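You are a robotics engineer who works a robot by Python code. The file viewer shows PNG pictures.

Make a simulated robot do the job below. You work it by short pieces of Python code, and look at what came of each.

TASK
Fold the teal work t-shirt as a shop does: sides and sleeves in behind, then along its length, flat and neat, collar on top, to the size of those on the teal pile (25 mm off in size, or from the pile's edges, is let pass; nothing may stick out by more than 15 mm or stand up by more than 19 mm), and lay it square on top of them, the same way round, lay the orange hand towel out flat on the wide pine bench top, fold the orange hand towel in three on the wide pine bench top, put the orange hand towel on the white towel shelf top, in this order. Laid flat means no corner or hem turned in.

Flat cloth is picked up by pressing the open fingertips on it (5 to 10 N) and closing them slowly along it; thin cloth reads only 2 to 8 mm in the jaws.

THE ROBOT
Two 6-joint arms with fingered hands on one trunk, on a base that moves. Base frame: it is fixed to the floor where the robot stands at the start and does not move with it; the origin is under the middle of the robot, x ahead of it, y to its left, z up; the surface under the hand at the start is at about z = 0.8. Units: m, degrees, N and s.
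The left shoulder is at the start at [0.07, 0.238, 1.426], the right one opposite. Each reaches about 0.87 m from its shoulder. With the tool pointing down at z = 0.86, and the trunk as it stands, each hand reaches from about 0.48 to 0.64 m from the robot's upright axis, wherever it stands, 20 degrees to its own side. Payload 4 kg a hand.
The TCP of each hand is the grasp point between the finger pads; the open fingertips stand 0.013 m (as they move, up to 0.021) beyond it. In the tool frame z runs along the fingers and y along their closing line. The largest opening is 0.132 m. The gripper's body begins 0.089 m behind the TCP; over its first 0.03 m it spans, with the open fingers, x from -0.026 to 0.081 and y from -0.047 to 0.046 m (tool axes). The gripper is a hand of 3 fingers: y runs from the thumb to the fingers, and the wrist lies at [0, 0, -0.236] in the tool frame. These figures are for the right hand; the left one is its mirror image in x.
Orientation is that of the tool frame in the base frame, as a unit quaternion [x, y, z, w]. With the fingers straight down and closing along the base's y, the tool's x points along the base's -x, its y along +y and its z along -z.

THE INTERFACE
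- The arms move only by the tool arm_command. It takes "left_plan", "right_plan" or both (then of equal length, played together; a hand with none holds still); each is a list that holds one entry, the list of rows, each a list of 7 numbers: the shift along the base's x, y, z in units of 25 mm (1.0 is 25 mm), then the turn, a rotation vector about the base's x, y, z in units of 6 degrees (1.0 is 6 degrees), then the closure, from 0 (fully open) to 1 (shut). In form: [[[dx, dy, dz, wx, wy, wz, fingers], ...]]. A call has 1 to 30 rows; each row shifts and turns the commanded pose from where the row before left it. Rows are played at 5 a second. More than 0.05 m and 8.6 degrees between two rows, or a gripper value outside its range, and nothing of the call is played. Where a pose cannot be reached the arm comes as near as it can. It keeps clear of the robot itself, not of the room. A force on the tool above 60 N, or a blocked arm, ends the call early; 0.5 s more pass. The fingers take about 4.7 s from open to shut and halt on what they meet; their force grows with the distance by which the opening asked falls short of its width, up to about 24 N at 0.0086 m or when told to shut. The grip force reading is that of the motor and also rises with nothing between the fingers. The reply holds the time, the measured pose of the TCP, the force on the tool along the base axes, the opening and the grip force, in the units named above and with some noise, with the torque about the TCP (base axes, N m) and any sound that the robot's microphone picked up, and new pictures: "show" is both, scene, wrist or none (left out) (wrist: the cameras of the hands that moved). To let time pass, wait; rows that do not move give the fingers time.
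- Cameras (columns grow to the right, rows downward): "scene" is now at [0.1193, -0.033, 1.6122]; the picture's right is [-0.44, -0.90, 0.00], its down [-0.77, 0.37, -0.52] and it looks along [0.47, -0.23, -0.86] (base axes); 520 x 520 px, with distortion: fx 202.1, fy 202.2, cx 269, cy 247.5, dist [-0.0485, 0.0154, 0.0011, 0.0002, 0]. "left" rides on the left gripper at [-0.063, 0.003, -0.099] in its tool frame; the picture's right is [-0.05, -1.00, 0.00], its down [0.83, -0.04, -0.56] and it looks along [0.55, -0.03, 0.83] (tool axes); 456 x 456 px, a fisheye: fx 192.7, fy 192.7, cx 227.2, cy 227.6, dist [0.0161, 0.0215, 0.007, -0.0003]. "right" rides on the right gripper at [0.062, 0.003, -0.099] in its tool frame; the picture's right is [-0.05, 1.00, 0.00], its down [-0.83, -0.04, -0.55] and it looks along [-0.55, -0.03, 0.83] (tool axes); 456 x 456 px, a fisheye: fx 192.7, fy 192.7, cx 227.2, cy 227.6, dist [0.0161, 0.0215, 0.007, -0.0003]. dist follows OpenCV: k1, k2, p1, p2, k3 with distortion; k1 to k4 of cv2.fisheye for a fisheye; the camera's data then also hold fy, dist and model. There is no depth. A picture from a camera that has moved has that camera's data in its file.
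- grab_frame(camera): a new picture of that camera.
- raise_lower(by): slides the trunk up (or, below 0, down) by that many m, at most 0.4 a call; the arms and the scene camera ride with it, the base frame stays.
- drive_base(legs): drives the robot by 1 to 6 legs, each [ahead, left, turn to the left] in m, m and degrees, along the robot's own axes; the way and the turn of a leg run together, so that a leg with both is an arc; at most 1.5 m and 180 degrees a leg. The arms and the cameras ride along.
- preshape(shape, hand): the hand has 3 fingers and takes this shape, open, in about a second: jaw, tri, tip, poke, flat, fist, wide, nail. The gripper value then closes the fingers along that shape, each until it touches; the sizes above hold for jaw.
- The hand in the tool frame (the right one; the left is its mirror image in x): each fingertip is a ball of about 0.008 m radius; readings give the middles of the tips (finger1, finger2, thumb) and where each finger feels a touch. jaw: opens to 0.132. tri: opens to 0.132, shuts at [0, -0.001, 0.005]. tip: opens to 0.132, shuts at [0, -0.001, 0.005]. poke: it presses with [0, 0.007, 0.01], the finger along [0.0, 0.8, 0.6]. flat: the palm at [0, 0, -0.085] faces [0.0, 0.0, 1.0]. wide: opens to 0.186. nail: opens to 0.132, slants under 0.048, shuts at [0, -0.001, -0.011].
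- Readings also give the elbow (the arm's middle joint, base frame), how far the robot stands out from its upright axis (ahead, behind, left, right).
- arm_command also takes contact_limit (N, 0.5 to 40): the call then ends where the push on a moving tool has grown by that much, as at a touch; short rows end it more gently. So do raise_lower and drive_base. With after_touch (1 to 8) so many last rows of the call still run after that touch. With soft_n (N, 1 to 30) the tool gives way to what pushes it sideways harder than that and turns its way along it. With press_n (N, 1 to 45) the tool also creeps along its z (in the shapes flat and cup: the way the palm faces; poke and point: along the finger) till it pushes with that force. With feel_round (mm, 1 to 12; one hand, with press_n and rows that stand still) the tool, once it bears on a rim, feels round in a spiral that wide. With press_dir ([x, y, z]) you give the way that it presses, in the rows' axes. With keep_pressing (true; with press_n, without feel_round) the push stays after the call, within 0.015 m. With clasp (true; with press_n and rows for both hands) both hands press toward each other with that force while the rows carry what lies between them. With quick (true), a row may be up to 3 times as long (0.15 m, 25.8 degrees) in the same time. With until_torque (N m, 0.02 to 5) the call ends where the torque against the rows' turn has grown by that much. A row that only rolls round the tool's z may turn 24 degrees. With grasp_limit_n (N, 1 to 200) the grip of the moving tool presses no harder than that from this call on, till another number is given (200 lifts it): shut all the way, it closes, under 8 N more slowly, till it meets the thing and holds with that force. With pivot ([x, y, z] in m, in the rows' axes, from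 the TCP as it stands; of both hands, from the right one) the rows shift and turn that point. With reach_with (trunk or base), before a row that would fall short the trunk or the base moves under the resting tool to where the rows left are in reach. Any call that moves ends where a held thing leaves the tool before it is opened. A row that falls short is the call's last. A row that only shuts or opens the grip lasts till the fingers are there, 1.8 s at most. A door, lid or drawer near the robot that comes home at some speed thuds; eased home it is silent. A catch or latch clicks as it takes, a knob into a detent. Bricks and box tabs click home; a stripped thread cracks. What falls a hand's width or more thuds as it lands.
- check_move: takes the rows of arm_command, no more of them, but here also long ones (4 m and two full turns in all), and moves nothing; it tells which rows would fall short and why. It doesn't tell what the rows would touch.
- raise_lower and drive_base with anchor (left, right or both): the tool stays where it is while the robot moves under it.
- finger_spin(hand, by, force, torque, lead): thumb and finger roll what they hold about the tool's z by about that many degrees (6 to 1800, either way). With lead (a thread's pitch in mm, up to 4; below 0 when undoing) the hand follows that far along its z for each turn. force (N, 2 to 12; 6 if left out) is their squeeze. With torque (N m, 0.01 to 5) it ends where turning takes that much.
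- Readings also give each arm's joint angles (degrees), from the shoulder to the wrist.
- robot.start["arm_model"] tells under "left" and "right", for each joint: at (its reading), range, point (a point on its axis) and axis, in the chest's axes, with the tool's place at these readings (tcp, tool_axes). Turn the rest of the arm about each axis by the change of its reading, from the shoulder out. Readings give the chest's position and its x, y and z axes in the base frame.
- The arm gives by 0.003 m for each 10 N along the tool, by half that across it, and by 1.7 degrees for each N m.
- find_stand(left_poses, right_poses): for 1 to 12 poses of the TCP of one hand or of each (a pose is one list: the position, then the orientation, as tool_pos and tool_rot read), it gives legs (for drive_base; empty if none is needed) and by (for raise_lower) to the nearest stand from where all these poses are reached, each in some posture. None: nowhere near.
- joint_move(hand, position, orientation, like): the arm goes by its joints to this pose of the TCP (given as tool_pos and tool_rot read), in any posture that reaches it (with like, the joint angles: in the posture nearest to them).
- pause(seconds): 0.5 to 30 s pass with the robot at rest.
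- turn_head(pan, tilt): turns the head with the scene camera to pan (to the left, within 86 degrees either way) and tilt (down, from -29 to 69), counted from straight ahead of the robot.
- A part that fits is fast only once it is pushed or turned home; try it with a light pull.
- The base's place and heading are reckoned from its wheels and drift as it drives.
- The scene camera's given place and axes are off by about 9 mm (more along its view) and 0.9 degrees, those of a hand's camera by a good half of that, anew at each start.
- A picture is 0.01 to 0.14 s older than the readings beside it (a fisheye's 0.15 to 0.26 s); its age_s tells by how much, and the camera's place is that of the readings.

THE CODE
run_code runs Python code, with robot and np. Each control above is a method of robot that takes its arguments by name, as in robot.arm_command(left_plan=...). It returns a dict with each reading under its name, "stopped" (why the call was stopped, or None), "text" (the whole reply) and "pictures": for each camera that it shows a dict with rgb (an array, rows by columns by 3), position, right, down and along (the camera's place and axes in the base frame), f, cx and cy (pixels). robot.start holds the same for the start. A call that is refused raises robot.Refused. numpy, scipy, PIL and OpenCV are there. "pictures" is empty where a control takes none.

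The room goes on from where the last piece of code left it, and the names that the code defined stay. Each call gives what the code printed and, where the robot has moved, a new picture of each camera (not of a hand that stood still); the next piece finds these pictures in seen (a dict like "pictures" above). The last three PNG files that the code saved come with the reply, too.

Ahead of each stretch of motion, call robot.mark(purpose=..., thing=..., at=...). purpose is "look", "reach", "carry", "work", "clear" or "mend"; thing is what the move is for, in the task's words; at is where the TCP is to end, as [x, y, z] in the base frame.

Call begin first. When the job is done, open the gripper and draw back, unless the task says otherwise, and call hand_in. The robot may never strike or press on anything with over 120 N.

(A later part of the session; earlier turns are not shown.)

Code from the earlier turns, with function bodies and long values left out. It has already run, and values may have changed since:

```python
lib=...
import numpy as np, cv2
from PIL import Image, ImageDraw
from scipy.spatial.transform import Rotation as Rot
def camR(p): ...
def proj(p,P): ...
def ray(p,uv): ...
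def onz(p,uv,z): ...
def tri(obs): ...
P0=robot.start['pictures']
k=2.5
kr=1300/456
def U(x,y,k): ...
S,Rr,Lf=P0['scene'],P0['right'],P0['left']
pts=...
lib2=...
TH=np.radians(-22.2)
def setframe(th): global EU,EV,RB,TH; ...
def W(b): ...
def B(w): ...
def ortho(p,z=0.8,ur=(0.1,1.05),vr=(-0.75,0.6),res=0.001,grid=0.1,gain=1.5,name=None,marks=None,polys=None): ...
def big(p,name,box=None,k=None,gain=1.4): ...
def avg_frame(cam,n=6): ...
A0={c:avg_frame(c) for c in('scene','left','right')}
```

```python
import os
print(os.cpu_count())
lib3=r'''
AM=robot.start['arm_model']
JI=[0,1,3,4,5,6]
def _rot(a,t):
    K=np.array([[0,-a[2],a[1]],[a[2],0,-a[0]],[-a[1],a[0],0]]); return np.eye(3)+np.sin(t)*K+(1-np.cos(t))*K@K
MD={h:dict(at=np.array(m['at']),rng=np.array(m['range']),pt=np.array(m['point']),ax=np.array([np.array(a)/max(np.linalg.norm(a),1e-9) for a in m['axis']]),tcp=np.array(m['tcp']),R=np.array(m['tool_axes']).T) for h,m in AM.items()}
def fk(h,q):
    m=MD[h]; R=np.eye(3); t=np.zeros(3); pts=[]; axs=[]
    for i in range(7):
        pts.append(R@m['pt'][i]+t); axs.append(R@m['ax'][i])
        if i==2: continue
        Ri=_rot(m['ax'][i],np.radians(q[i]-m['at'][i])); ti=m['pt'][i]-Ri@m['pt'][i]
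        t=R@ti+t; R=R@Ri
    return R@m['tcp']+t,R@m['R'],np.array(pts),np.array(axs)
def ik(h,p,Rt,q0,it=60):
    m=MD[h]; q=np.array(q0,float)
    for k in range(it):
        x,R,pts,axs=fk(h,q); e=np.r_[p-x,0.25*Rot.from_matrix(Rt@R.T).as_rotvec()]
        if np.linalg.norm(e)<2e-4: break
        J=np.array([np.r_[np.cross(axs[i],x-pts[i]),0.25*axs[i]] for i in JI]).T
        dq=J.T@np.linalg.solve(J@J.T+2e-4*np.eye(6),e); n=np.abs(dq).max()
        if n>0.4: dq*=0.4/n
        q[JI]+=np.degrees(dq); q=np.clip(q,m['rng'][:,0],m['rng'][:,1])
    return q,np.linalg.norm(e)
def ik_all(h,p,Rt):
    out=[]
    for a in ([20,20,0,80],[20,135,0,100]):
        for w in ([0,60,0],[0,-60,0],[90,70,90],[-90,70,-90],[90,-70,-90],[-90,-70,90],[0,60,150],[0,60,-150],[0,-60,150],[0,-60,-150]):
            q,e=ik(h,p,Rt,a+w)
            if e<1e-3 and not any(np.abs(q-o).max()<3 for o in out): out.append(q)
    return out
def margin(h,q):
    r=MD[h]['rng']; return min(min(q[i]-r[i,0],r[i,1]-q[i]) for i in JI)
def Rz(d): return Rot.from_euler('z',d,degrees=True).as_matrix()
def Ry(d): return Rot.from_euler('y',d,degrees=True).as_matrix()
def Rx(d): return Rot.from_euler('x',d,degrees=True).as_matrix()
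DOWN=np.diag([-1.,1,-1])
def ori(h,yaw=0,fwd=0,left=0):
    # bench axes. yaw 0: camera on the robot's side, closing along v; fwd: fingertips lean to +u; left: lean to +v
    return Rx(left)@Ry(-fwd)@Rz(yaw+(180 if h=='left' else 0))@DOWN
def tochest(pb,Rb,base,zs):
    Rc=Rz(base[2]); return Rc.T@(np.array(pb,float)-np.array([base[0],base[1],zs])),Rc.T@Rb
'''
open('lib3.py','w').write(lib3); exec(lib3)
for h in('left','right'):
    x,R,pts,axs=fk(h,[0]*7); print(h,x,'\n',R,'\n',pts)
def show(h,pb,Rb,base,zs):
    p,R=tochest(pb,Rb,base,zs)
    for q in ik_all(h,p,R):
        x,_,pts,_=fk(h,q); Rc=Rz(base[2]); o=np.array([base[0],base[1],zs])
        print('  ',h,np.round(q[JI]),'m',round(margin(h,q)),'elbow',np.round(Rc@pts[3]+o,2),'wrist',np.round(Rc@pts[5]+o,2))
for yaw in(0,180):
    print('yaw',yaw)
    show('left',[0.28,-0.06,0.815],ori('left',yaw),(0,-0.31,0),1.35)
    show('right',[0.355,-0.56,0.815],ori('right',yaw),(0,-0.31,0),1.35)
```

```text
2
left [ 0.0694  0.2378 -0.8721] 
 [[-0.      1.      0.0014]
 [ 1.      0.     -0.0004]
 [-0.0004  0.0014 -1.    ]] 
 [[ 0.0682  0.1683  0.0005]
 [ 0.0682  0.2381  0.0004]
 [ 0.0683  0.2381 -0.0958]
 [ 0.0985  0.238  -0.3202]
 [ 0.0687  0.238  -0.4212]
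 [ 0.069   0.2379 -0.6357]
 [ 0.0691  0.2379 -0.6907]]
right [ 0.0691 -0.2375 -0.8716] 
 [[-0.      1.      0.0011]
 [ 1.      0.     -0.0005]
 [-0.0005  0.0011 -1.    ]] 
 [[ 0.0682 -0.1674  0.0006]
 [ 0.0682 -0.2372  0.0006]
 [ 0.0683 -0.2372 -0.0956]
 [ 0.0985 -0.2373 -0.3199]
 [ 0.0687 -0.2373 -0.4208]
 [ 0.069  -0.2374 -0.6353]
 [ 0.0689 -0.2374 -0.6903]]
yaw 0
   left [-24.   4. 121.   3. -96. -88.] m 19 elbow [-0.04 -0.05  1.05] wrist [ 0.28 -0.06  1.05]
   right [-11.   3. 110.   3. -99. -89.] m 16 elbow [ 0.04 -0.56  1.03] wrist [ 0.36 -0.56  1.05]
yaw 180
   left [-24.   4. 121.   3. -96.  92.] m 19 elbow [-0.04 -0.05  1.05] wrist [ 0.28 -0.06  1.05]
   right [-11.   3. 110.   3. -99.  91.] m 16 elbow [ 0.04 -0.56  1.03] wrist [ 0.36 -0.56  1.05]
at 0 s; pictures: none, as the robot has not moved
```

```python
def best(h,pb,Rb,base,zs,q0=(0,10,0,100,0,-90,None)):
    p,R=tochest(pb,Rb,base,zs); bq=None
    for r in(-90,90,0):
        q,e=ik(h,p,R,list(q0[:6])+[r])
        if e<1e-3 and (bq is None or margin(h,q)>margin(h,bq)): bq=q
    return bq
def rep(h,pb,Rb,base,zs):
    q=best(h,pb,Rb,base,zs)
    if q is None: print('  ',h,pb,'NO'); return
    x,_,pts,_=fk(h,q); Rc=Rz(base[2]); o=np.array([base[0],base[1],zs])
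    print('  ',h,pb,np.round(q[JI]),'m',round(margin(h,q)),'elbow',np.round(Rc@pts[3]+o,2),'wrist',np.round(Rc@pts[5]+o,2))
for ub,zs in((-0.03,1.426),(0.0,1.38)):
    print(ub,zs); base=(ub,-0.30,0)
    rep('left',[0.28,-0.06,0.95],ori('left',0,0),base,zs)
    rep('left',[0.28,-0.06,0.815],ori('left'),base,zs)
    rep('left',[0.13,-0.06,0.84],ori('left',0,10),base,zs)
    rep('left',[0.29,-0.06,0.96],ori('left',0,0),base,zs)
    rep('left',[0.46,-0.06,0.825],ori('left',0,-20),base,zs)
    rep('right',[0.355,-0.54,0.815],ori('right'),base,zs)
    rep('right',[0.2,-0.54,0.84],ori('right',0,10),base,zs)
    rep('right',[0.29,-0.54,0.91],ori('right',0,0),base,zs)
    rep('right',[0.39,-0.54,0.825],ori('right',0,-30),base,zs)
big(A0['scene'],'a.png',box=(165,190,265,320),k=9,gain=1.8)
big(A0['left'],'b.png',box=(255,0,385,110),k=9,gain=2.2)
big(A0['right'],'c.png',box=(275,140,385,270),k=9,gain=2.2)
```

```text
-0.03 1.426
   left [0.28, -0.06, 0.95] [ -17.    1.  126.    1. -109.  -90.] m 6 elbow [-0.03 -0.06  1.11] wrist [ 0.28 -0.06  1.19]
   left [0.28, -0.06, 0.815] [-18.   0. 102.   0. -84. -90.] m 23 elbow [-0.03 -0.06  1.11] wrist [ 0.28 -0.06  1.05]
   left [0.13, -0.06, 0.84] [-53.   1. 123.   0. -60. -90.] m 13 elbow [-0.2  -0.06  1.21] wrist [ 0.09 -0.06  1.07]
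   left [0.29, -0.06, 0.96] [ -15.    1.  126.    1. -111.  -90.] m 4 elbow [-0.01 -0.06  1.11] wrist [ 0.29 -0.06  1.2 ]
   left [0.46, -0.06, 0.825] [ 38.   0.  31.   0. -88. -90.] m 23 elbow [ 0.26 -0.06  1.19] wrist [ 0.54 -0.06  1.05]
   right [0.355, -0.54, 0.815] [ -5.   0.  90.   0. -86. -90.] m 23 elbow [ 0.04 -0.54  1.1 ] wrist [ 0.36 -0.54  1.05]
   right [0.2, -0.54, 0.84] [-40.   1. 119.   1. -69. -90.] m 24 elbow [-0.14 -0.54  1.16] wrist [ 0.16 -0.54  1.07]
   right [0.29, -0.54, 0.91] [ -17.    1.  118.    1. -102.  -90.] m 13 elbow [-0.02 -0.54  1.11] wrist [ 0.29 -0.54  1.15]
   right [0.39, -0.54, 0.825] [  29.    0.   42.    0. -101.  -90.] m 14 elbow [ 0.22 -0.54  1.16] wrist [ 0.51 -0.54  1.03]
0.0 1.38
   left [0.28, -0.06, 0.95] NO
   left [0.28, -0.06, 0.815] [-24.   1. 115.   0. -91. -90.] m 24 elbow [-0.04 -0.06  1.08] wrist [ 0.28 -0.06  1.05]
   left [0.13, -0.06, 0.84] [-62.   1. 133.   0. -61. -89.] m 4 elbow [-0.2  -0.06  1.2 ] wrist [ 0.09 -0.06  1.07]
   left [0.29, -0.06, 0.96] NO
   left [0.46, -0.06, 0.825] [  24.    0.   61.    0. -106.  -90.] m 9 elbow [ 0.23 -0.06  1.1 ] wrist [ 0.54 -0.06  1.05]
   right [0.355, -0.54, 0.815] [-11.   1. 104.   1. -94. -90.] m 21 elbow [ 0.04 -0.54  1.06] wrist [ 0.36 -0.54  1.05]
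   right [0.2, -0.54, 0.84] [-48.   1. 130.   1. -72. -89.] m 14 elbow [-0.15 -0.54  1.14] wrist [ 0.16 -0.54  1.07]
   right [0.29, -0.54, 0.91] [ -21.    1.  130.    1. -109.  -89.] m 6 elbow [-0.02 -0.54  1.07] wrist [ 0.29 -0.54  1.15]
   right [0.39, -0.54, 0.825] NO
at 0 s; pictures: a.png, b.png, c.png
```

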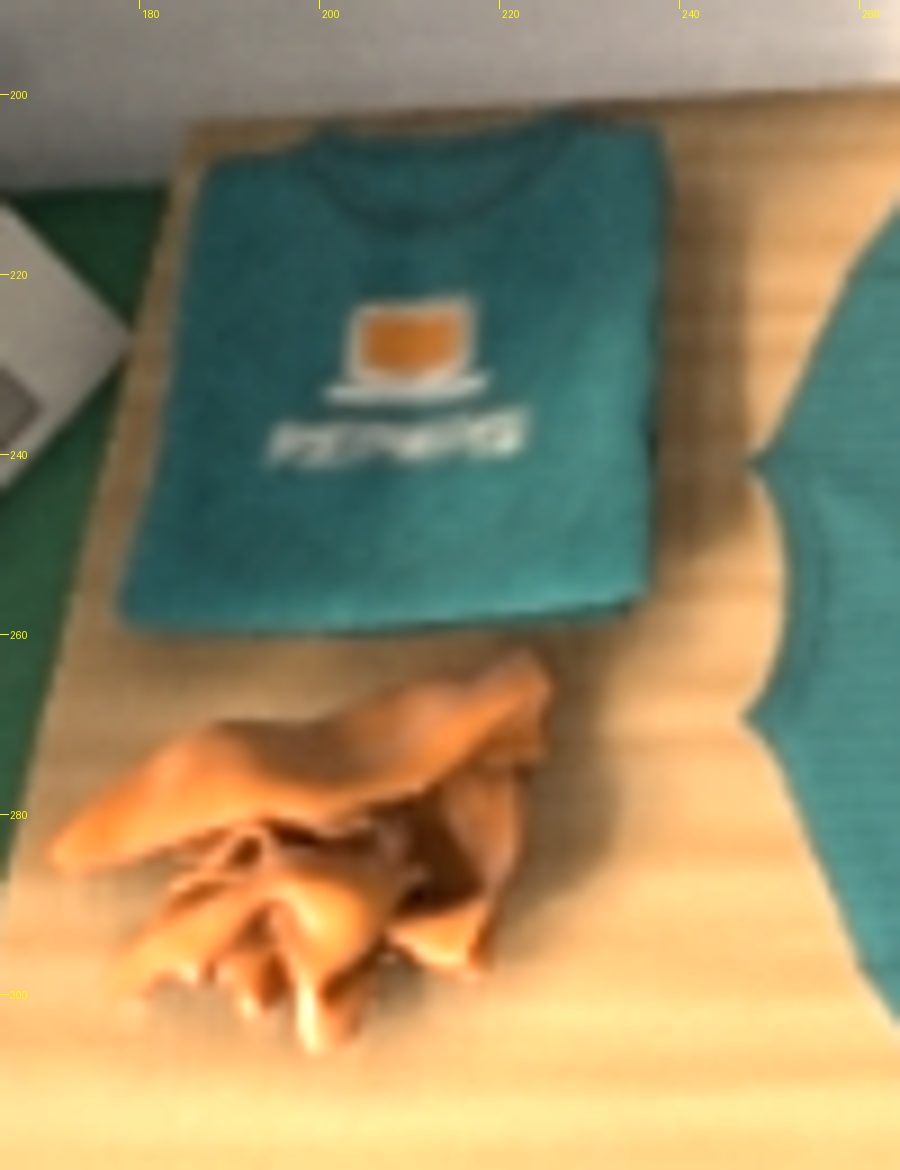

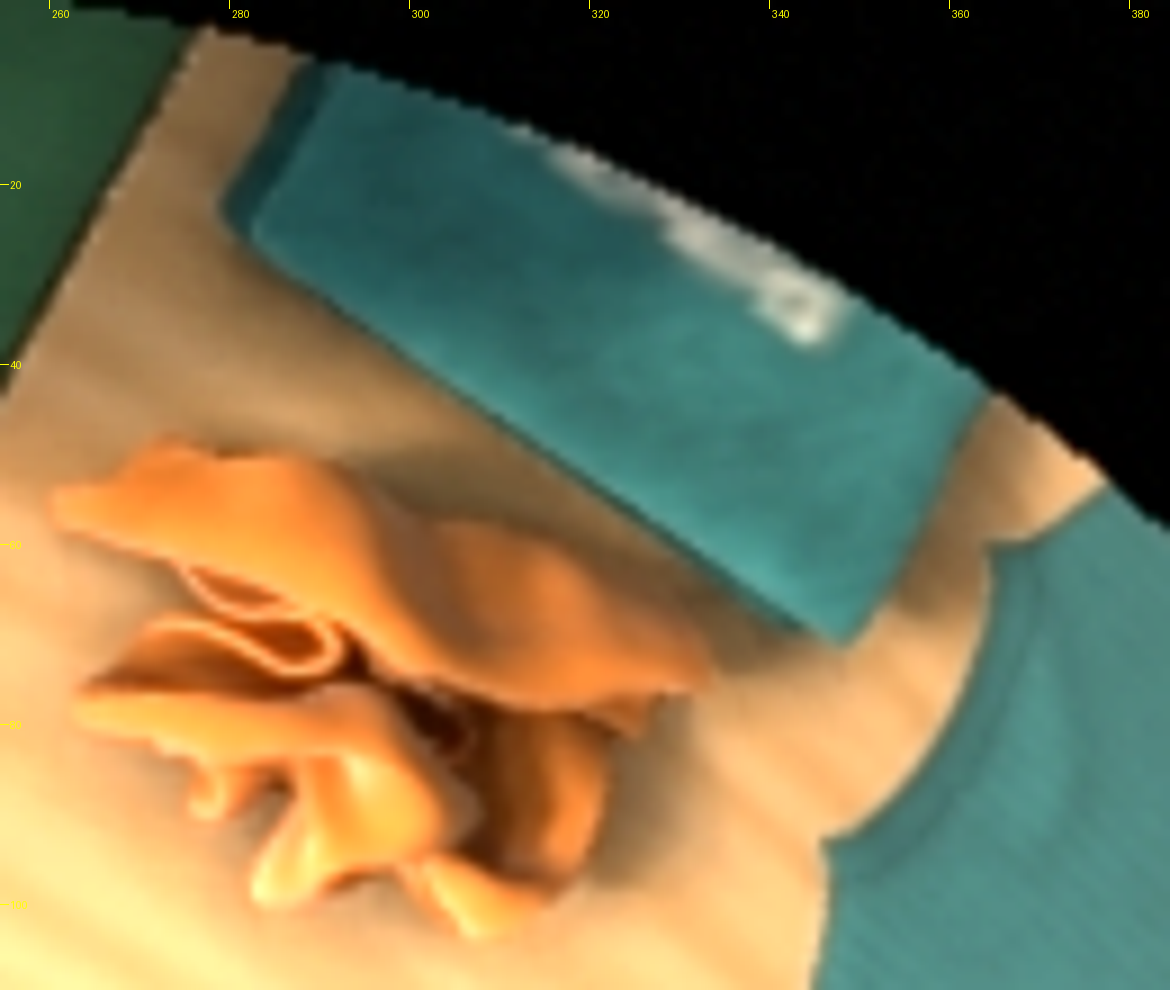

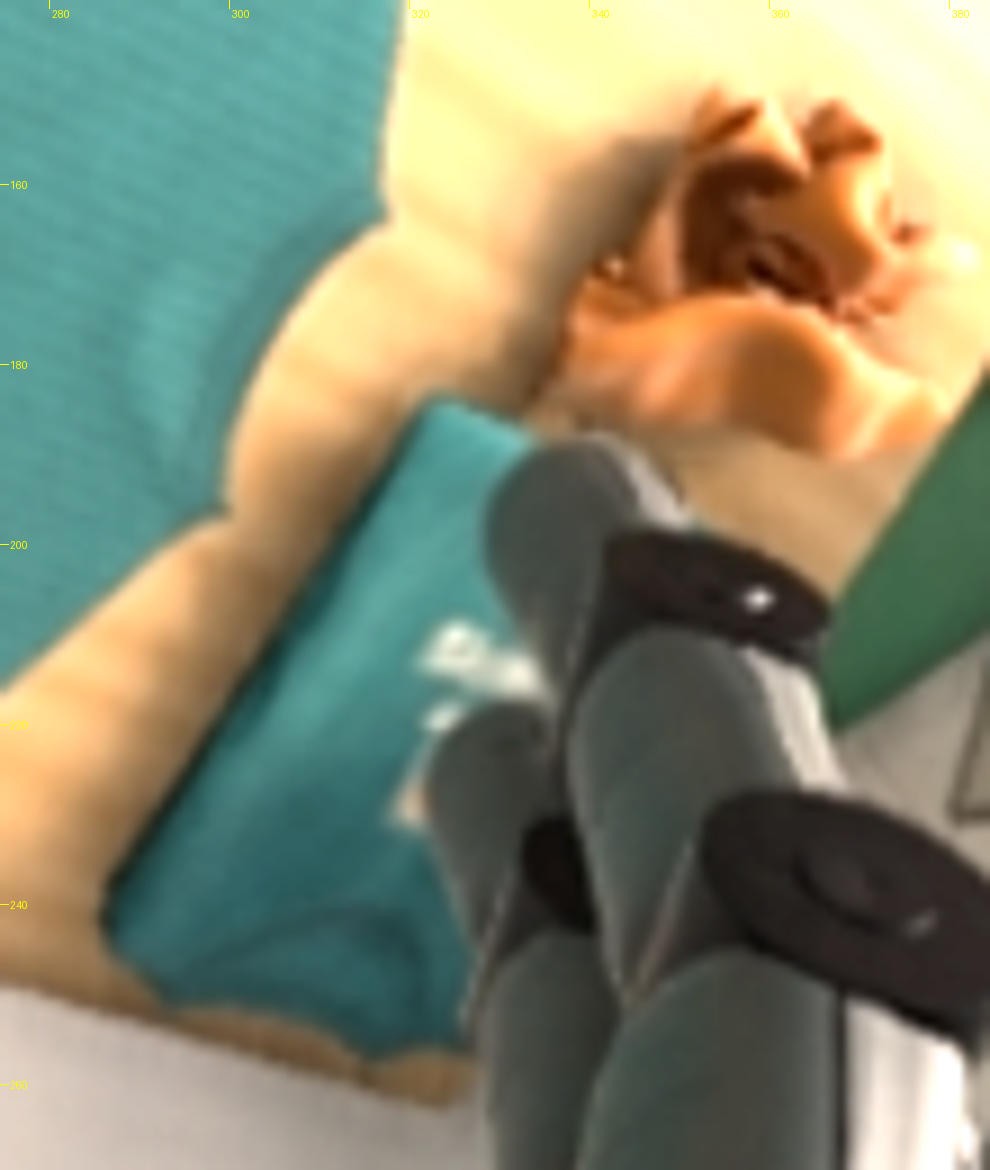

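```python
from scipy.optimize import least_squares
lib4=r'''
CAL={c:np.zeros(6) for c in('scene','left','right')}
def fix(p,cam,cal=None):
    c=CAL[cam] if cal is None else cal
    q=dict(p); R=camR(p)
    q['position']=np.asarray(p['position'])+R.T@c[:3]
    R2=Rot.from_rotvec(c[3:]).as_matrix()@R
    q['right'],q['down'],q['along']=R2; return q
'''
open('lib4.py','w').write(lib4); exec(lib4)
obs0={
'cfar':dict(scene=(247.6,241.2),left=(363.9,59.8),right=(300.4,196.9),z='s'),
'cnear':dict(scene=(246.7,269.1),left=(345.4,92.8),right=(318.1,164.2),z='s'),
'bFL':dict(scene=(185.05,203.05),right=(323.9,262.6),z='b'),
'bNL':dict(scene=U(388,838,k),right=U(1146,431,kr),left=U(641,292,kr),z='b'),
'bNR':dict(right=U(446,82,kr),left=U(1142,628,kr),z='b'),
'hemN':dict(right=U(436,151,kr),left=U(1168,590,kr),z='s'),
'pcl':dict(scene=(199.8,203.6),right=(316.5,257.3)),
'pcr':dict(scene=(227.3,201.4),right=(293.4,251.5)),
'S':dict(scene=(222.5,240.05),left=(344.7,38.2),right=(320.6,212.8)),
'pNR':dict(scene=(236.5,255.3),left=(348.4,71.5),right=(322.5,183.4)),
'pNL':dict(scene=(177.6,258.2),left=(282.3,25.6)),
'shFL':dict(scene=U(796,439,k),right=U(724,639,kr),z='sh'),
'shFR':dict(scene=U(1065,430,k),right=U(223,484,kr),z='sh'),
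'shBL':dict(scene=U(762,316,k),right=U(594,883,kr),z='sh'),
}
cams=['scene','left','right']; names=list(obs0)
X0=np.array([tri([(A0[c],o[c]) for c in cams if c in o])[0] for o in obs0.values()])
def res(x):
    cal={c:x[6*i:6*i+6] for i,c in enumerate(cams)}; zb,zsh=x[18:20]; X=x[20:].reshape(-1,3); r=[]
    F={c:fix(A0[c],c,cal[c]) for c in cams}
    for n,Xi in zip(names,X):
        o=obs0[n]
        for c in cams:
            if c in o: r+=list((proj(F[c],Xi)-np.array(o[c]))/0.5)
        if 'z' in o: r.append((Xi[2]-{'b':zb,'s':zb+0.003,'sh':zsh}[o['z']])/0.001)
    r+=list(cal['scene']/np.array([.005,.005,.008,.009,.009,.009]))
    for c in cams[1:]: r+=list(cal[c]/np.array([.003,.003,.005,.005,.005,.005]))
    r.append((zb-0.8)/0.02)
    return np.array(r)
sol=least_squares(res,np.r_[np.zeros(18),0.8,1.19,X0.ravel()]); x=sol.x
print(sol.cost,x[18:20])
for i,c in enumerate(cams): CAL[c]=x[6*i:6*i+6]; print(c,CAL[c][:3]*1000,np.degrees(CAL[c][3:]))
for n,Xi in zip(names,x[20:].reshape(-1,3)): print(n,B(Xi))
ortho(fix(A0['scene'],'scene'),z=0.84,ur=(0.5,1.0),vr=(0.05,0.55),res=0.0005,grid=0.05,name='a.png',gain=1.8)
```

```text
37.234633920447585 [0.792  1.1889]
scene [ -1.1367  -0.4555 -10.1081] [-0.1865  0.9363 -0.5811]
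left [0.7691 0.5859 0.4162] [-0.0222  0.3052 -0.41  ]
right [ 0.2125 -0.0035  4.408 ] [-0.1778 -0.053   0.5097]
cfar [0.6681 0.1056 0.795 ]
cnear [0.5141 0.1071 0.795 ]
bFL [0.952  0.4553 0.792 ]
bNL [0.258  0.4707 0.792 ]
bNR [ 0.2521 -0.6102  0.792 ]
hemN [ 0.3393 -0.594   0.7952]
pcl [0.9143 0.3585 0.8184]
pcr [0.9132 0.2075 0.8248]
S [0.6795 0.2193 0.8124]
pNR [0.5732 0.1502 0.8234]
pNL [0.5764 0.4191 0.8251]
shFL [ 0.6402 -0.1689  1.1886]
shFR [ 0.6355 -0.5265  1.1889]
shBL [ 0.9454 -0.171   1.1891]
at 0 s; pictures: a.png
```

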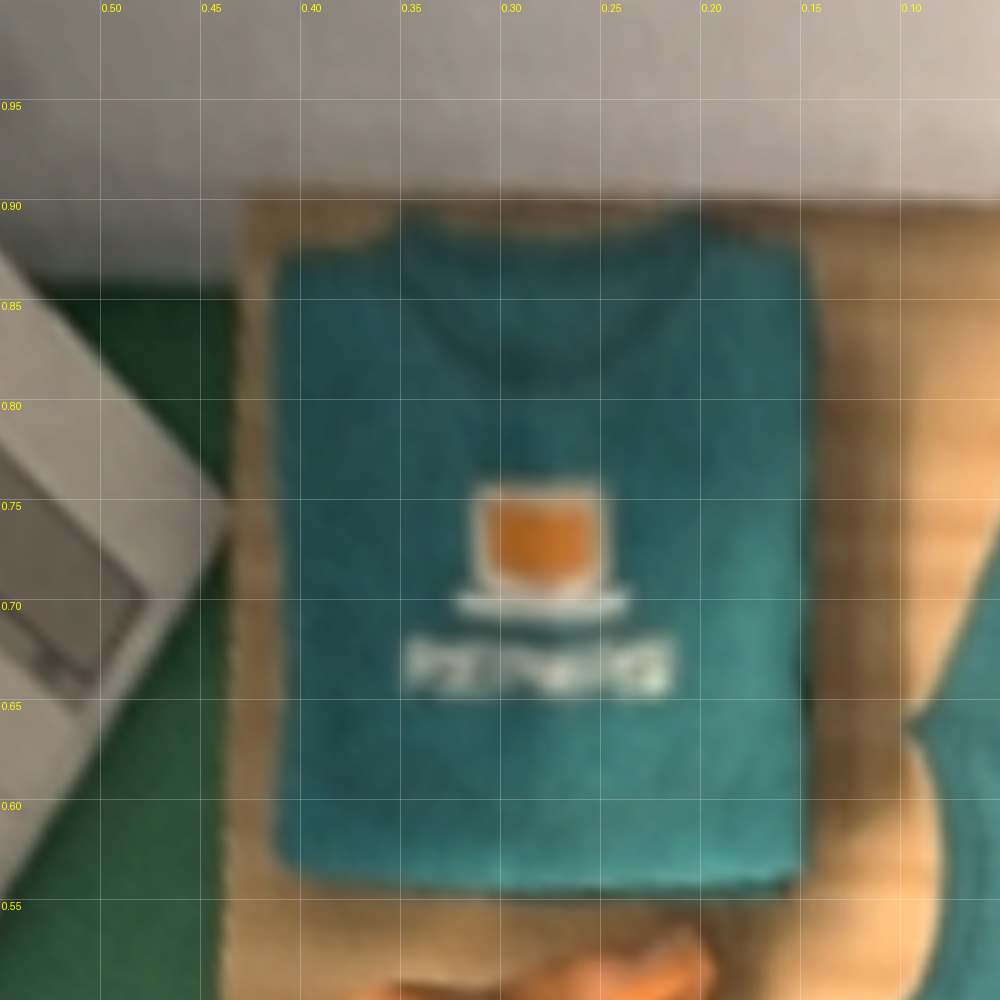

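```python
lib5=r'''
ST={'r':robot.start}
def upd(r):
    ST['r']=r; return r
def basepose(r=None):
    r=r or ST['r']; x,y,h=r['robot x, y, heading']; return np.array([x,y,0]),h
def leg_to(pw,hw):
    p,h=basepose(); d=Rz(h).T@(np.array([pw[0],pw[1],0])-p); t=np.radians(hw-h)
    if abs(t)<1e-4: a=d[:2]
    else:
        V=np.array([[np.sin(t),-(1-np.cos(t))],[1-np.cos(t),np.sin(t)]])/t; a=np.linalg.solve(V,d[:2])
    return [float(a[0]),float(a[1]),float(hw-h)]
def brief(r=None,hands=('left','right')):
    r=r or ST['r']
    print('t',r['t'],'stopped',r['stopped'],'base',r['robot x, y, heading'],'chest z',r['chest position'][2])
    for h in hands:
        print(' ',h,'B',B(r[h+'_tool_pos']),'F',np.round(B(r[h+'_ft_force']),1),'w',r[h+'_grip_width'],'gf',r[h+'_gripper_force'],'q',r[h+'_joint angles'])
'''
open('lib5.py','w').write(lib5); exec(lib5)
leg=leg_to(W([-0.02,-0.30,0]),-22.2); print(leg)
robot.mark(purpose='reach',thing='teal work t-shirt',at=W([0.28,-0.05,0.81]).tolist())
r=upd(robot.drive_base(legs=[leg])); print(r['text'])
r=upd(robot.turn_head(pan=0,tilt=58)); brief()
A1={c:avg_frame(c,4) for c in cams}
for c in cams: ortho(fix(A1[c],c),z=0.794,name=f'o_{c}.png')
```

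```text
[-0.07624625212215287, -0.2933751344456945, -22.0]
t: 2.7
left_tool_pos: [0.2836, -0.0889, 1.3956]
left_tool_rot: [0.193, 0.981, 0.002, 0.0]
left_ft_force: [-0.6, 0.2, 0.2]
left_torque: [-0.05, -0.11, 0.0]
left_grip_width: 0.1318
left_gripper_force: 0.1
left_shape: jaw
left_fingertips: [[-0.0122, 0.0733, 0.0048], [0.012, 0.0739, 0.0057], [-0.0001, -0.0747, 0.004]]
left_joint angles: [18.6, 143.1, 0.0, 128.6, -35.8, 77.1, -67.4]
left_elbow: [0.049, 0.122, 1.679]
right_tool_pos: [0.0668, -0.8303, 1.3948]
right_tool_rot: [0.193, 0.981, 0.002, 0.0]
right_ft_force: [0.0, 0.0, -0.2]
right_torque: [0.0, 0.0, 0.01]
right_grip_width: 0.1318
right_gripper_force: 0.0
right_shape: jaw
right_fingertips: [[0.012, 0.0751, 0.0056], [-0.0119, 0.0739, 0.0051], [-0.0001, -0.0755, 0.0034]]
right_joint angles: [5.9, 130.0, 0.0, 105.1, -49.7, 86.1, 101.5]
right_elbow: [-0.24, -0.747, 1.634]
trunk travel left (down, up): [-0.872, 0.068]
robot x, y, heading: [-0.1313, -0.2708, -22.2]
stands out: [0.44, 0.27, 0.5, 0.56]
chest position: [-0.129, -0.2724, 1.426]
chest axes: [[0.9253, -0.3791, -0.0007], [0.3792, 0.9253, 0.0015], [0.0001, -0.0016, 1.0]]
head pan, tilt: [-25.8, 58.7]
t 4.0 stopped None base [-0.1312, -0.2706, -22.2] chest z 1.426
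  left B [0.2963 0.0264 1.395 ] F [0. 0. 0.] w 0.1318 gf 0.1 q [18.7, 143.0, 0.0, 128.7, -35.9, 77.2, -67.3]
  right B [ 0.3762 -0.7419  1.3951] F [-0.1 -0.  -0.1] w 0.1318 gf 0.1 q [5.9, 130.0, 0.0, 105.1, -49.7, 86.1, 101.5]
at 4 s; pictures: scene, right, left, o_scene.png, o_left.png, o_right.png
```

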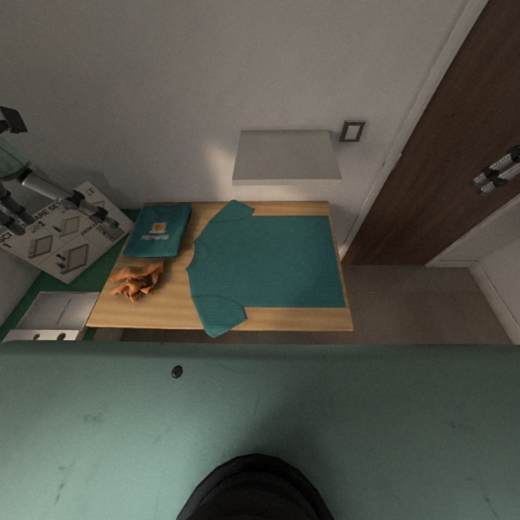

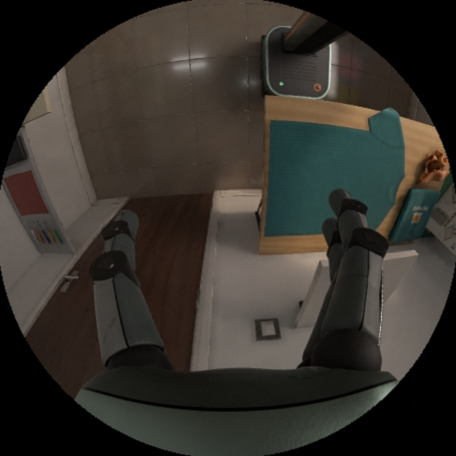

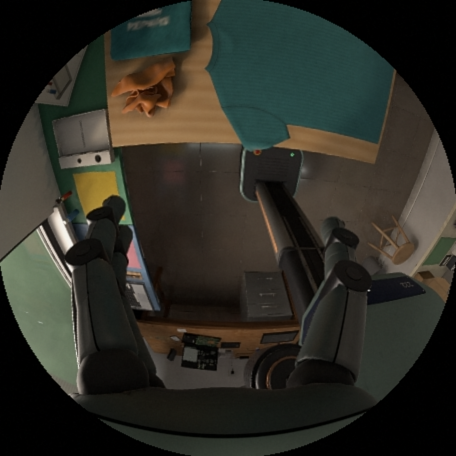

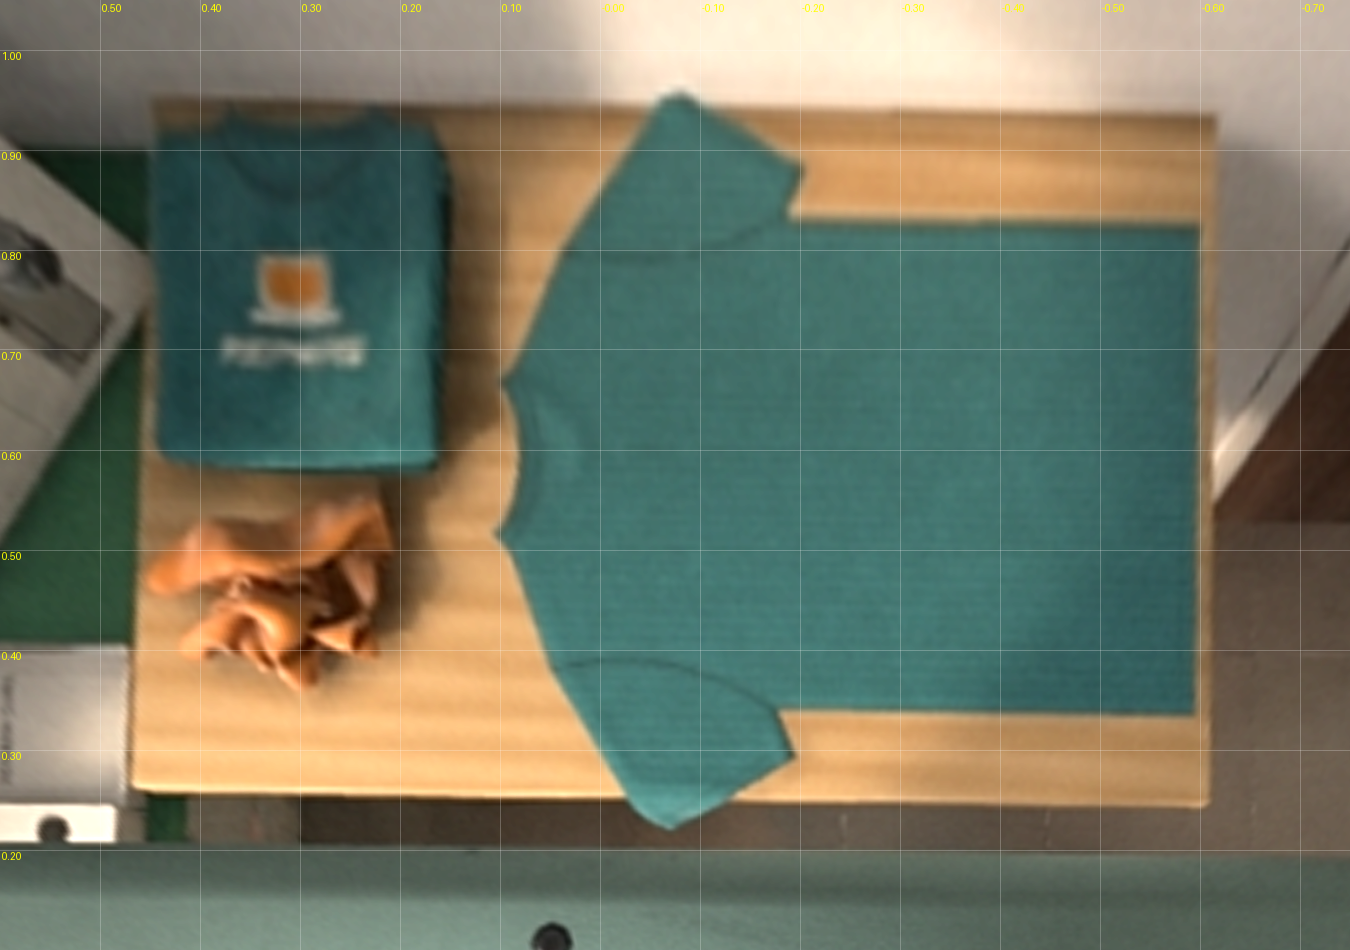

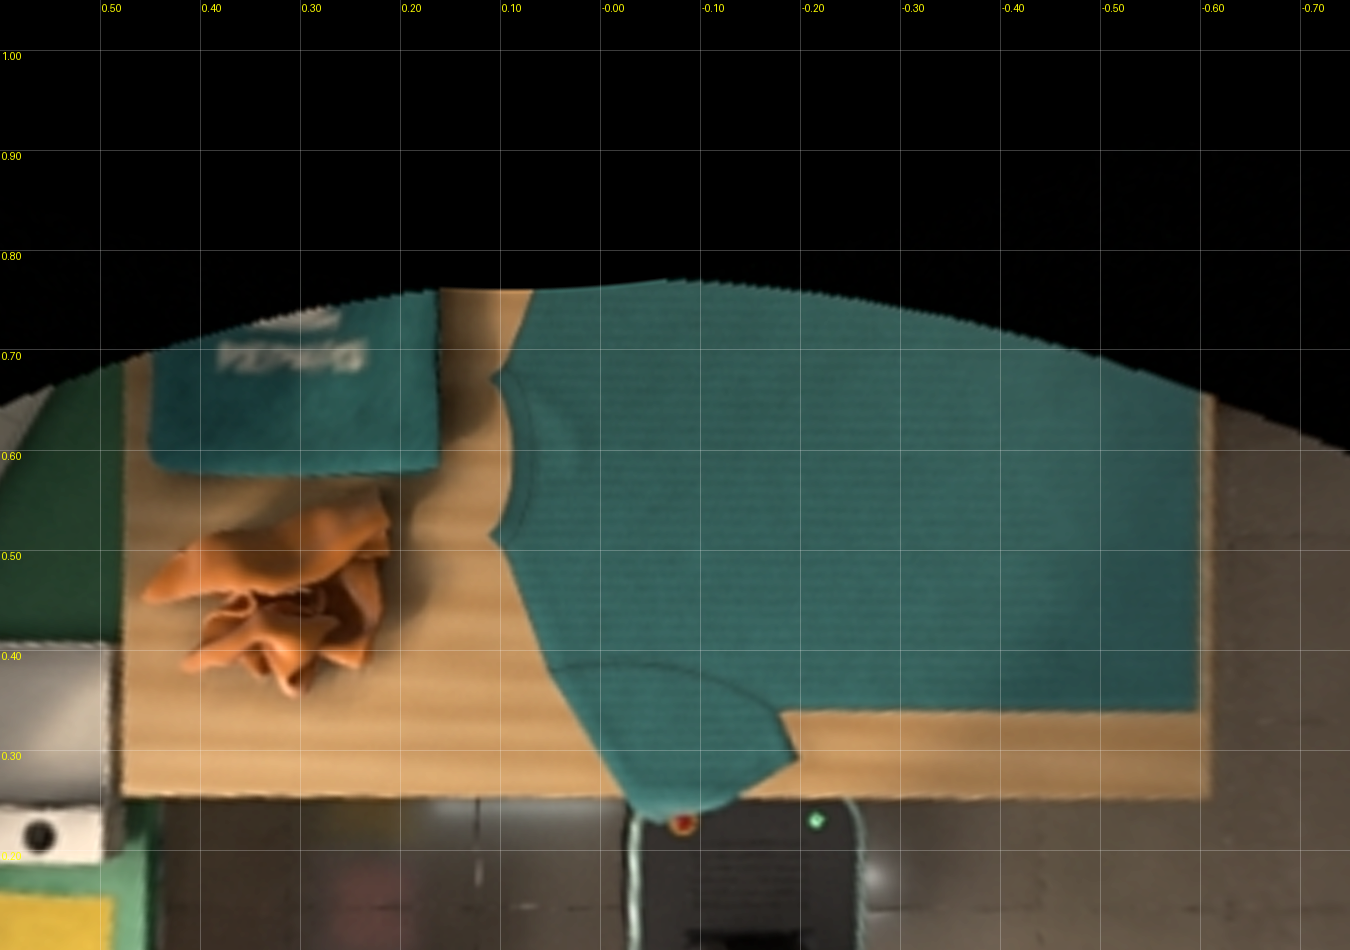

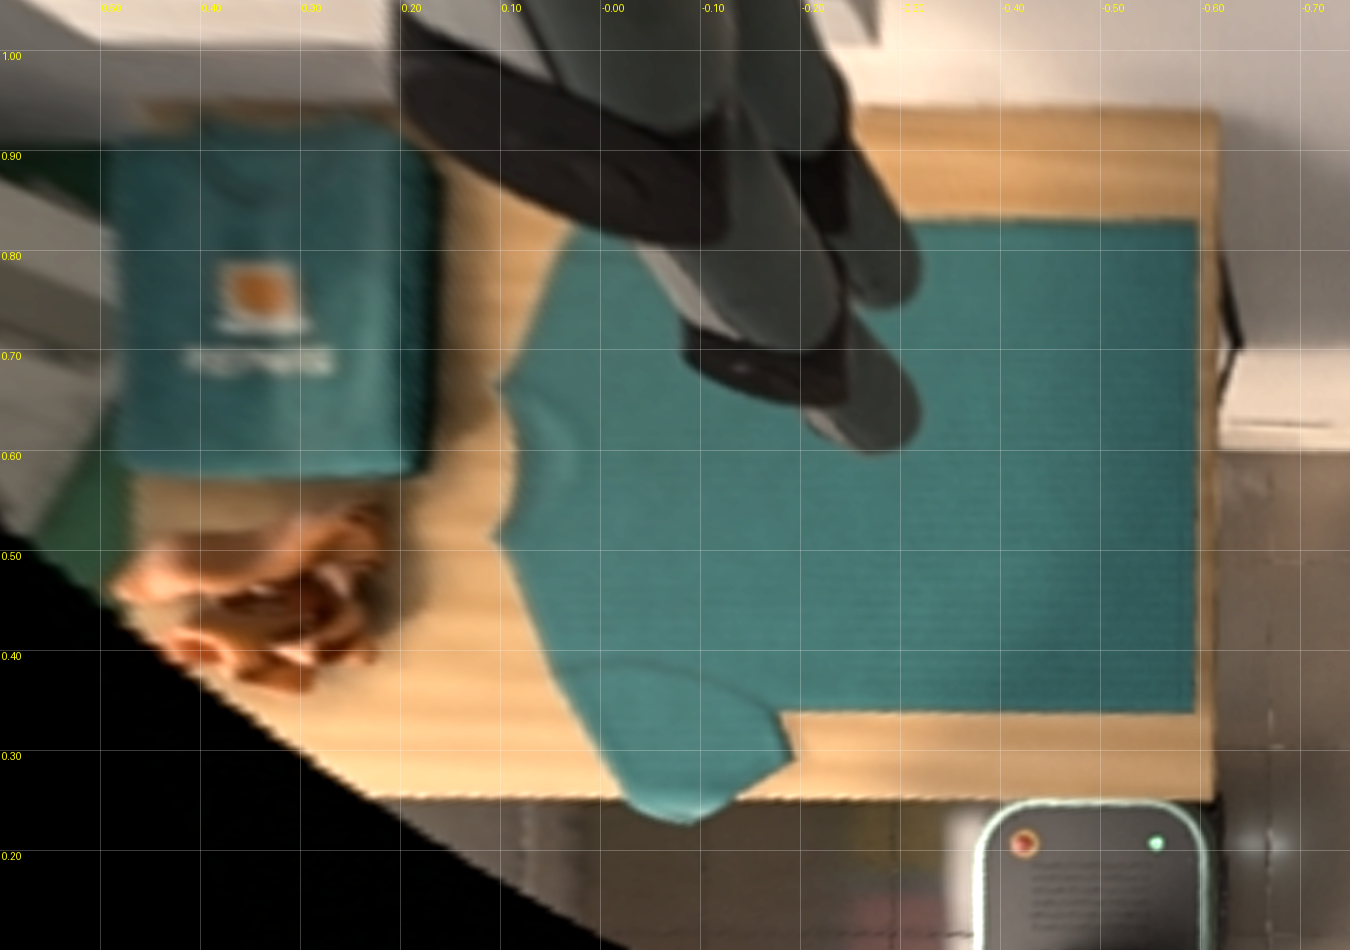

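```python
lib6=r'''
def quat(Rb): return Rot.from_matrix(RB@Rb).as_quat().tolist()
def cur(h,r=None):
    r=r or ST['r']; return B(r[h+'_tool_pos']),RB.T@Rot.from_quat(r[h+'_tool_rot']).as_matrix()
def baseB(r=None):
    p,h=basepose(r); b=B(p); return (b[0],b[1],h-np.degrees(TH))
def zsh(): return ST['r']['chest position'][2]
'''
open('lib6.py','w').write(lib6); exec(lib6)
print(baseB())
tl=[0.275,-0.047,0.90]; tr=[0.355,-0.55,0.90]
ql=best('left',tl,ori('left'),baseB(),zsh()); qr=best('right',tr,ori('right'),baseB(),zsh()); print(ql,qr)
robot.mark(purpose='reach',thing='teal work t-shirt',at=W(tl).tolist())
r=upd(robot.joint_move(hand='left',position=W(tl).tolist(),orientation=quat(ori('left')),like=ql.tolist())); brief()
robot.mark(purpose='reach',thing='teal work t-shirt',at=W(tr).tolist())
r=upd(robot.joint_move(hand='right',position=W(tr).tolist(),orientation=quat(ori('right')),like=qr.tolist())); brief()
print(r['text'])
```

```text
(np.float64(-0.01923050381399411), np.float64(-0.30011329148016747), np.float64(0.0))
[-21.7397   4.6247   0.     120.4105   4.324  -98.6621 -87.6434] [  -7.0414    2.8675    0.      108.0471    2.9264 -101.0432  -89.0957]
Traceback (most recent call last):
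  File "code9", line 15, in <module>
    r=upd(robot.joint_move(hand='left',position=W(tl).tolist(),orientation=quat(ori('left')),like=ql.tolist())); brief()
          ~~~~~~~~~~~~~~~~^^^^^^^^^^^^^^^^^^^^^^^^^^^^^^^^^^^^^^^^^^^^^^^^^^^^^^^^^^^^^^^^^^^^^^^^^^^^^^^^^^^^
Refused: it found no way there; nothing moved
at 4 s; pictures: scene
```

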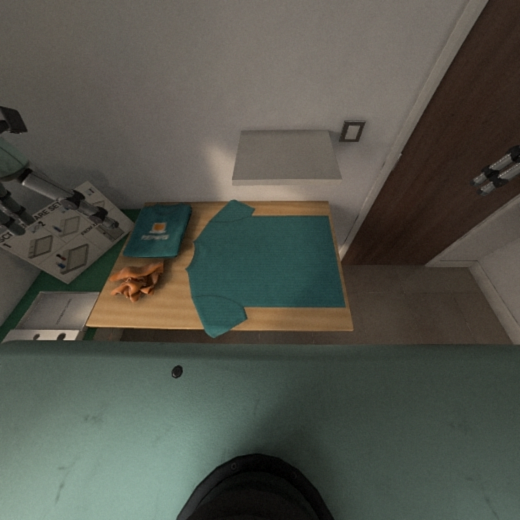

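```python
def toB(h,q,base=None,zs=None):
    base=base or baseB(); zs=zs or zsh(); x,R,pts,_=fk(h,q); Rc=Rz(base[2]); o=np.array([base[0],base[1],zs])
    return Rc@x+o,Rc@R,pts@Rc.T+o
def jpath(h,q0,q1,n=30):
    P=np.array([toB(h,q0+(q1-q0)*s)[0] for s in np.linspace(0,1,n)])
    d=P[-1]-P[0]; t=np.clip((P-P[0])@d/(d@d),0,1); dev=np.linalg.norm(P-P[0]-t[:,None]*d,axis=1)
    return P,dev.max()
for h,v in(('left',-0.047),('right',-0.55)):
    q0=np.array(ST['r'][h+'_joint angles'])
    for u,z,f in((0.275,0.9,0),(0.3,0.95,30),(0.35,0.97,40),(0.38,1.0,45),(0.4,1.05,55),(0.42,1.1,60)):
        q1=best(h,[u,v,z],ori(h,0,f),baseB(),zsh())
        if q1 is None: print(h,u,z,f,'no'); continue
        P,dv=jpath(h,q0,q1); print(h,u,z,f,np.round(q1),round(dv,3),P.min(0),P.max(0))
```

```text
left 0.275 0.9 0 [-22.   5.   0. 120.   4. -99. -88.] 0.304 [ 0.275  -0.0969  0.9   ] [0.5845 0.1202 1.4394]
left 0.3 0.95 30 [-40.   7.   0. 134.   3. -64. -85.] 0.23 [ 0.2905 -0.1333  0.95  ] [0.5113 0.0267 1.3958]
left 0.35 0.97 40 [-37.   7.   0. 132.   2. -55. -85.] 0.221 [ 0.2905 -0.132   0.97  ] [0.5147 0.0267 1.3958]
left 0.38 1.0 45 [-34.   7.   0. 133.   2. -55. -84.] 0.218 [ 0.2905 -0.1352  1.    ] [0.5174 0.0267 1.3958]
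left 0.4 1.05 55 [-35.   8.   0. 137.   0. -47. -82.] 0.206 [ 0.2905 -0.1468  1.05  ] [0.4994 0.0267 1.3958]
left 0.42 1.1 60 [-31.   9.   0. 141.  -0. -50. -81.] 0.205 [ 0.2905 -0.1553  1.1   ] [0.4963 0.0267 1.3958]
right 0.275 0.9 0 [-22.   4.   0. 120.   4. -99. -88.] 0.245 [ 0.275  -0.7482  0.9   ] [ 0.5953 -0.55    1.3968]
right 0.3 0.95 30 [-40.   6.   0. 134.   2. -64. -85.] 0.202 [ 0.3    -0.7417  0.95  ] [ 0.5208 -0.55    1.3968]
right 0.35 0.97 40 [-37.   5.   0. 132.   2. -55. -86.] 0.187 [ 0.35   -0.7417  0.97  ] [ 0.5222 -0.55    1.3968]
right 0.38 1.0 45 [-34.   6.   0. 133.   1. -55. -85.] 0.181 [ 0.3719 -0.7417  1.    ] [ 0.5261 -0.55    1.3968]
right 0.4 1.05 55 [-35.   7.   0. 137.   0. -48. -83.] 0.167 [ 0.3719 -0.7417  1.05  ] [ 0.5088 -0.5311  1.3968]
right 0.42 1.1 60 [-31.   8.   0. 141.  -0. -50. -82.] 0.163 [ 0.3719 -0.7417  1.1   ] [ 0.5095 -0.5203  1.3968]
at 4 s; pictures: none, as the robot has not moved
```

```python
def try_jm(h,cands):
    q0=np.array(ST['r'][h+'_joint angles'])
    for u,v,z,f in cands:
        q1=best(h,[u,v,z],ori(h,0,f),baseB(),zsh())
        if q1 is None: continue
        P,dv=jpath(h,q0,q1)
        try:
            r=upd(robot.joint_move(hand=h,position=W([u,v,z]).tolist(),orientation=quat(ori(h,0,f)),like=q1.tolist()))
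            print('done',h,u,v,z,f,dv); return r
        except robot.Refused as e: print('refused',h,u,v,z,f,round(dv,3),e)
robot.mark(purpose='reach',thing='teal work t-shirt',at=W([0.275,-0.047,0.81]).tolist())
r=try_jm('left',[(0.32,-0.05,0.93,35),(0.36,-0.06,0.95,45),(0.40,-0.08,0.98,50),(0.42,-0.10,1.02,55),(0.42,-0.12,1.08,60),(0.45,-0.13,1.15,65)]); brief()
```

```text
refused left 0.32 -0.05 0.93 35 0.227 it found no way there; nothing moved
refused left 0.36 -0.06 0.95 45 0.214 it found no way there; nothing moved
refused left 0.4 -0.08 0.98 50 0.21 it found no way there; nothing moved
refused left 0.42 -0.1 1.02 55 0.203 it found no way there; nothing moved
t 4.0 stopped None base [-0.1312, -0.2706, -22.2] chest z 1.426
  left B [0.2963 0.0264 1.395 ] F [0. 0. 0.] w 0.1318 gf 0.1 q [18.7, 143.0, 0.0, 128.7, -35.9, 77.2, -67.3]
  right B [ 0.3762 -0.7419  1.3951] F [-0.1 -0.  -0.1] w 0.1318 gf 0.1 q [5.9, 130.0, 0.0, 105.1, -49.7, 86.1, 101.5]
at 4 s; pictures: scene
```

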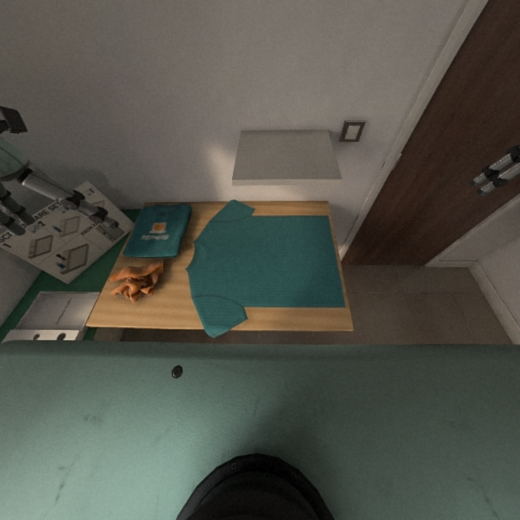

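```python
lib7=r'''
from scipy.spatial.transform import Slerp
def rows_from(poses,start,g):
    # poses: list of (pB,RB); start: (pB,RB); g: list of closures
    out=[]; p0,R0=start
    for (p,R),c in zip(poses,g):
        d=W(np.array(p)-p0)/0.025; w=W(Rot.from_matrix(R@R0.T).as_rotvec(degrees=True))/6
        out.append([float(a) for a in d]+[float(a) for a in w]+[float(np.clip(c,0,1))]); p0,R0=np.array(p),R
    return out
def cl(w): return float(np.clip(1-w/0.132,0,1))
'''
open('lib7.py','w').write(lib7); exec(lib7)
h='left'; q0=np.array(ST['r'][h+'_joint angles'])
q1=best(h,[0.275,-0.047,0.9],ori(h),baseB(),zsh())
poses=[toB(h,q0+(q1-q0)*s)[:2] for s in np.linspace(0,1,31)]
rows=rows_from(poses[1:],cur(h),[0]*30)
print(np.round(np.array(rows),1)[[0,5,10,15,20,29]])
c=robot.check_move(left_plan=[rows]); print(c)
res_=[]
for u in(0.3,0.36,0.42,0.48):
  for v in(-0.12,-0.05,0.02,0.08):
    for z in(0.92,1.0,1.1):
      for f in(20,40,55):
        for l in(-20,0,20):
            p,R=tochest([u,v,z],ori(h,0,f,l),baseB(),zsh()); q,e=ik(h,p,R,[-20,10,0,120,0,-60,-90])
            if e<1e-3 and margin(h,q)>5: res_.append((jpath(h,q0,q,15)[1],u,v,z,f,l,np.round(q)))
res_.sort(key=lambda a:a[0])
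for a in res_[:15]: print(a)
```

```text
[[ 0.3 -1.1 -0.3 -1.5 -0.1 -0.2  0. ]
 [ 0.6 -0.7  0.3 -1.4  0.   0.4  0. ]
 [ 0.9  0.2  0.1 -1.1  0.3  0.8  0. ]
 [ 0.7  0.8 -0.9 -0.7  0.8  1.   0. ]
 [-0.4  0.5 -1.8 -0.4  1.2  0.9  0. ]
 [-2.  -0.7 -0.5 -0.3  1.5  0.2  0. ]]
{'stopped': None, 'text': "left hand would fall short: row 9, 10, 11, 12, 13, 14, 15, 16, 17, 18, 19, 20, 21, 22, 23, 24, 25, 26, 27, 28, 29, 30 (row 9: the arm can't take that pose from this posture; short by 0.006 m and 3.0 degrees; another posture of the arm reaches the last pose; with reach_with the robot looks for a place from which the rows are in reach)\nleft fingertips at the last pose, as now bent (base frame): [[0.197, -0.21, 0.896], [0.219, -0.219, 0.895], [0.264, -0.077, 0.897]]", 'left hand would fall short': "row 9, 10, 11, 12, 13, 14, 15, 16, 17, 18, 19, 20, 21, 22, 23, 24, 25, 26, 27, 28, 29, 30 (row 9: the arm can't take that pose from this posture; short by 0.006 m and 3.0 degrees; another posture of the arm reaches the last pose; with reach_with the robot looks for a place from which the rows are in reach)", 'left fingertips at the last pose, as now bent (base frame)': [[0.197, -0.21, 0.896], [0.219, -0.219, 0.895], [0.264, -0.077, 0.897]], 'pictures': {}}
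(np.float64(0.16732592330351045), 0.36, 0.02, 1.0, 55, -20, array([-50.,  52.,   0., 125., -21., -17.,  -4.]))
(np.float64(0.16888222235485628), 0.3, 0.02, 0.92, 55, -20, array([-52.,  34.,   0., 112., -32.,  -1.,  -9.]))
(np.float64(0.17480000526703848), 0.3, -0.05, 1.0, 55, -20, array([-57.,  27.,   0., 133.,  -1., -17., -48.]))
(np.float64(0.17733875086053974), 0.42, 0.08, 1.0, 55, -20, array([-41.,  60.,   0., 114.,  -3., -11., -11.]))
(np.float64(0.1796131083985242), 0.36, 0.02, 1.0, 40, -20, array([-49.,  72.,   0., 128.,  10., -23., -14.]))
(np.float64(0.1833808901300288), 0.3, -0.12, 1.0, 55, -20, array([ -55.,   -5.,    0.,  134.,   31.,  -26., -107.]))
(np.float64(0.1838087233801434), 0.3, -0.12, 0.92, 55, 0, array([ -51.,  -17.,    0.,  118.,   19.,  -14., -125.]))
(np.float64(0.18403166184919562), 0.36, 0.08, 1.0, 55, 0, array([-54.,  62.,   0., 126., -34., -31.,  -0.]))
(np.float64(0.18583189108167442), 0.3, 0.02, 1.0, 55, 0, array([-60.,  40.,   0., 133., -35., -28., -20.]))
(np.float64(0.18665226017823033), 0.3, -0.05, 0.92, 55, 20, array([-50., -10.,   0., 117., -44., -12., -73.]))
(np.float64(0.18743914997314035), 0.3, 0.08, 0.92, 40, -20, array([-56.,  62.,   0., 112.,   8.,  -5., -23.]))
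(np.float64(0.1875602987273553), 0.3, 0.08, 0.92, 55, 0, array([-54.,  39.,   0., 113., -54., -14.,   1.]))
(np.float64(0.18761687789424963), 0.36, -0.05, 1.0, 55, -20, array([-44.,  24.,   0., 129.,  14., -25., -62.]))
(np.float64(0.1881052317625021), 0.3, -0.05, 0.92, 55, 0, array([-50.,   4.,   0., 119.,  -4., -14., -83.]))
(np.float64(0.18893302959377462), 0.3, 0.02, 0.92, 55, 0, array([-51.,  24.,   0., 117., -28., -14., -39.]))
at 4 s; pictures: scene
```

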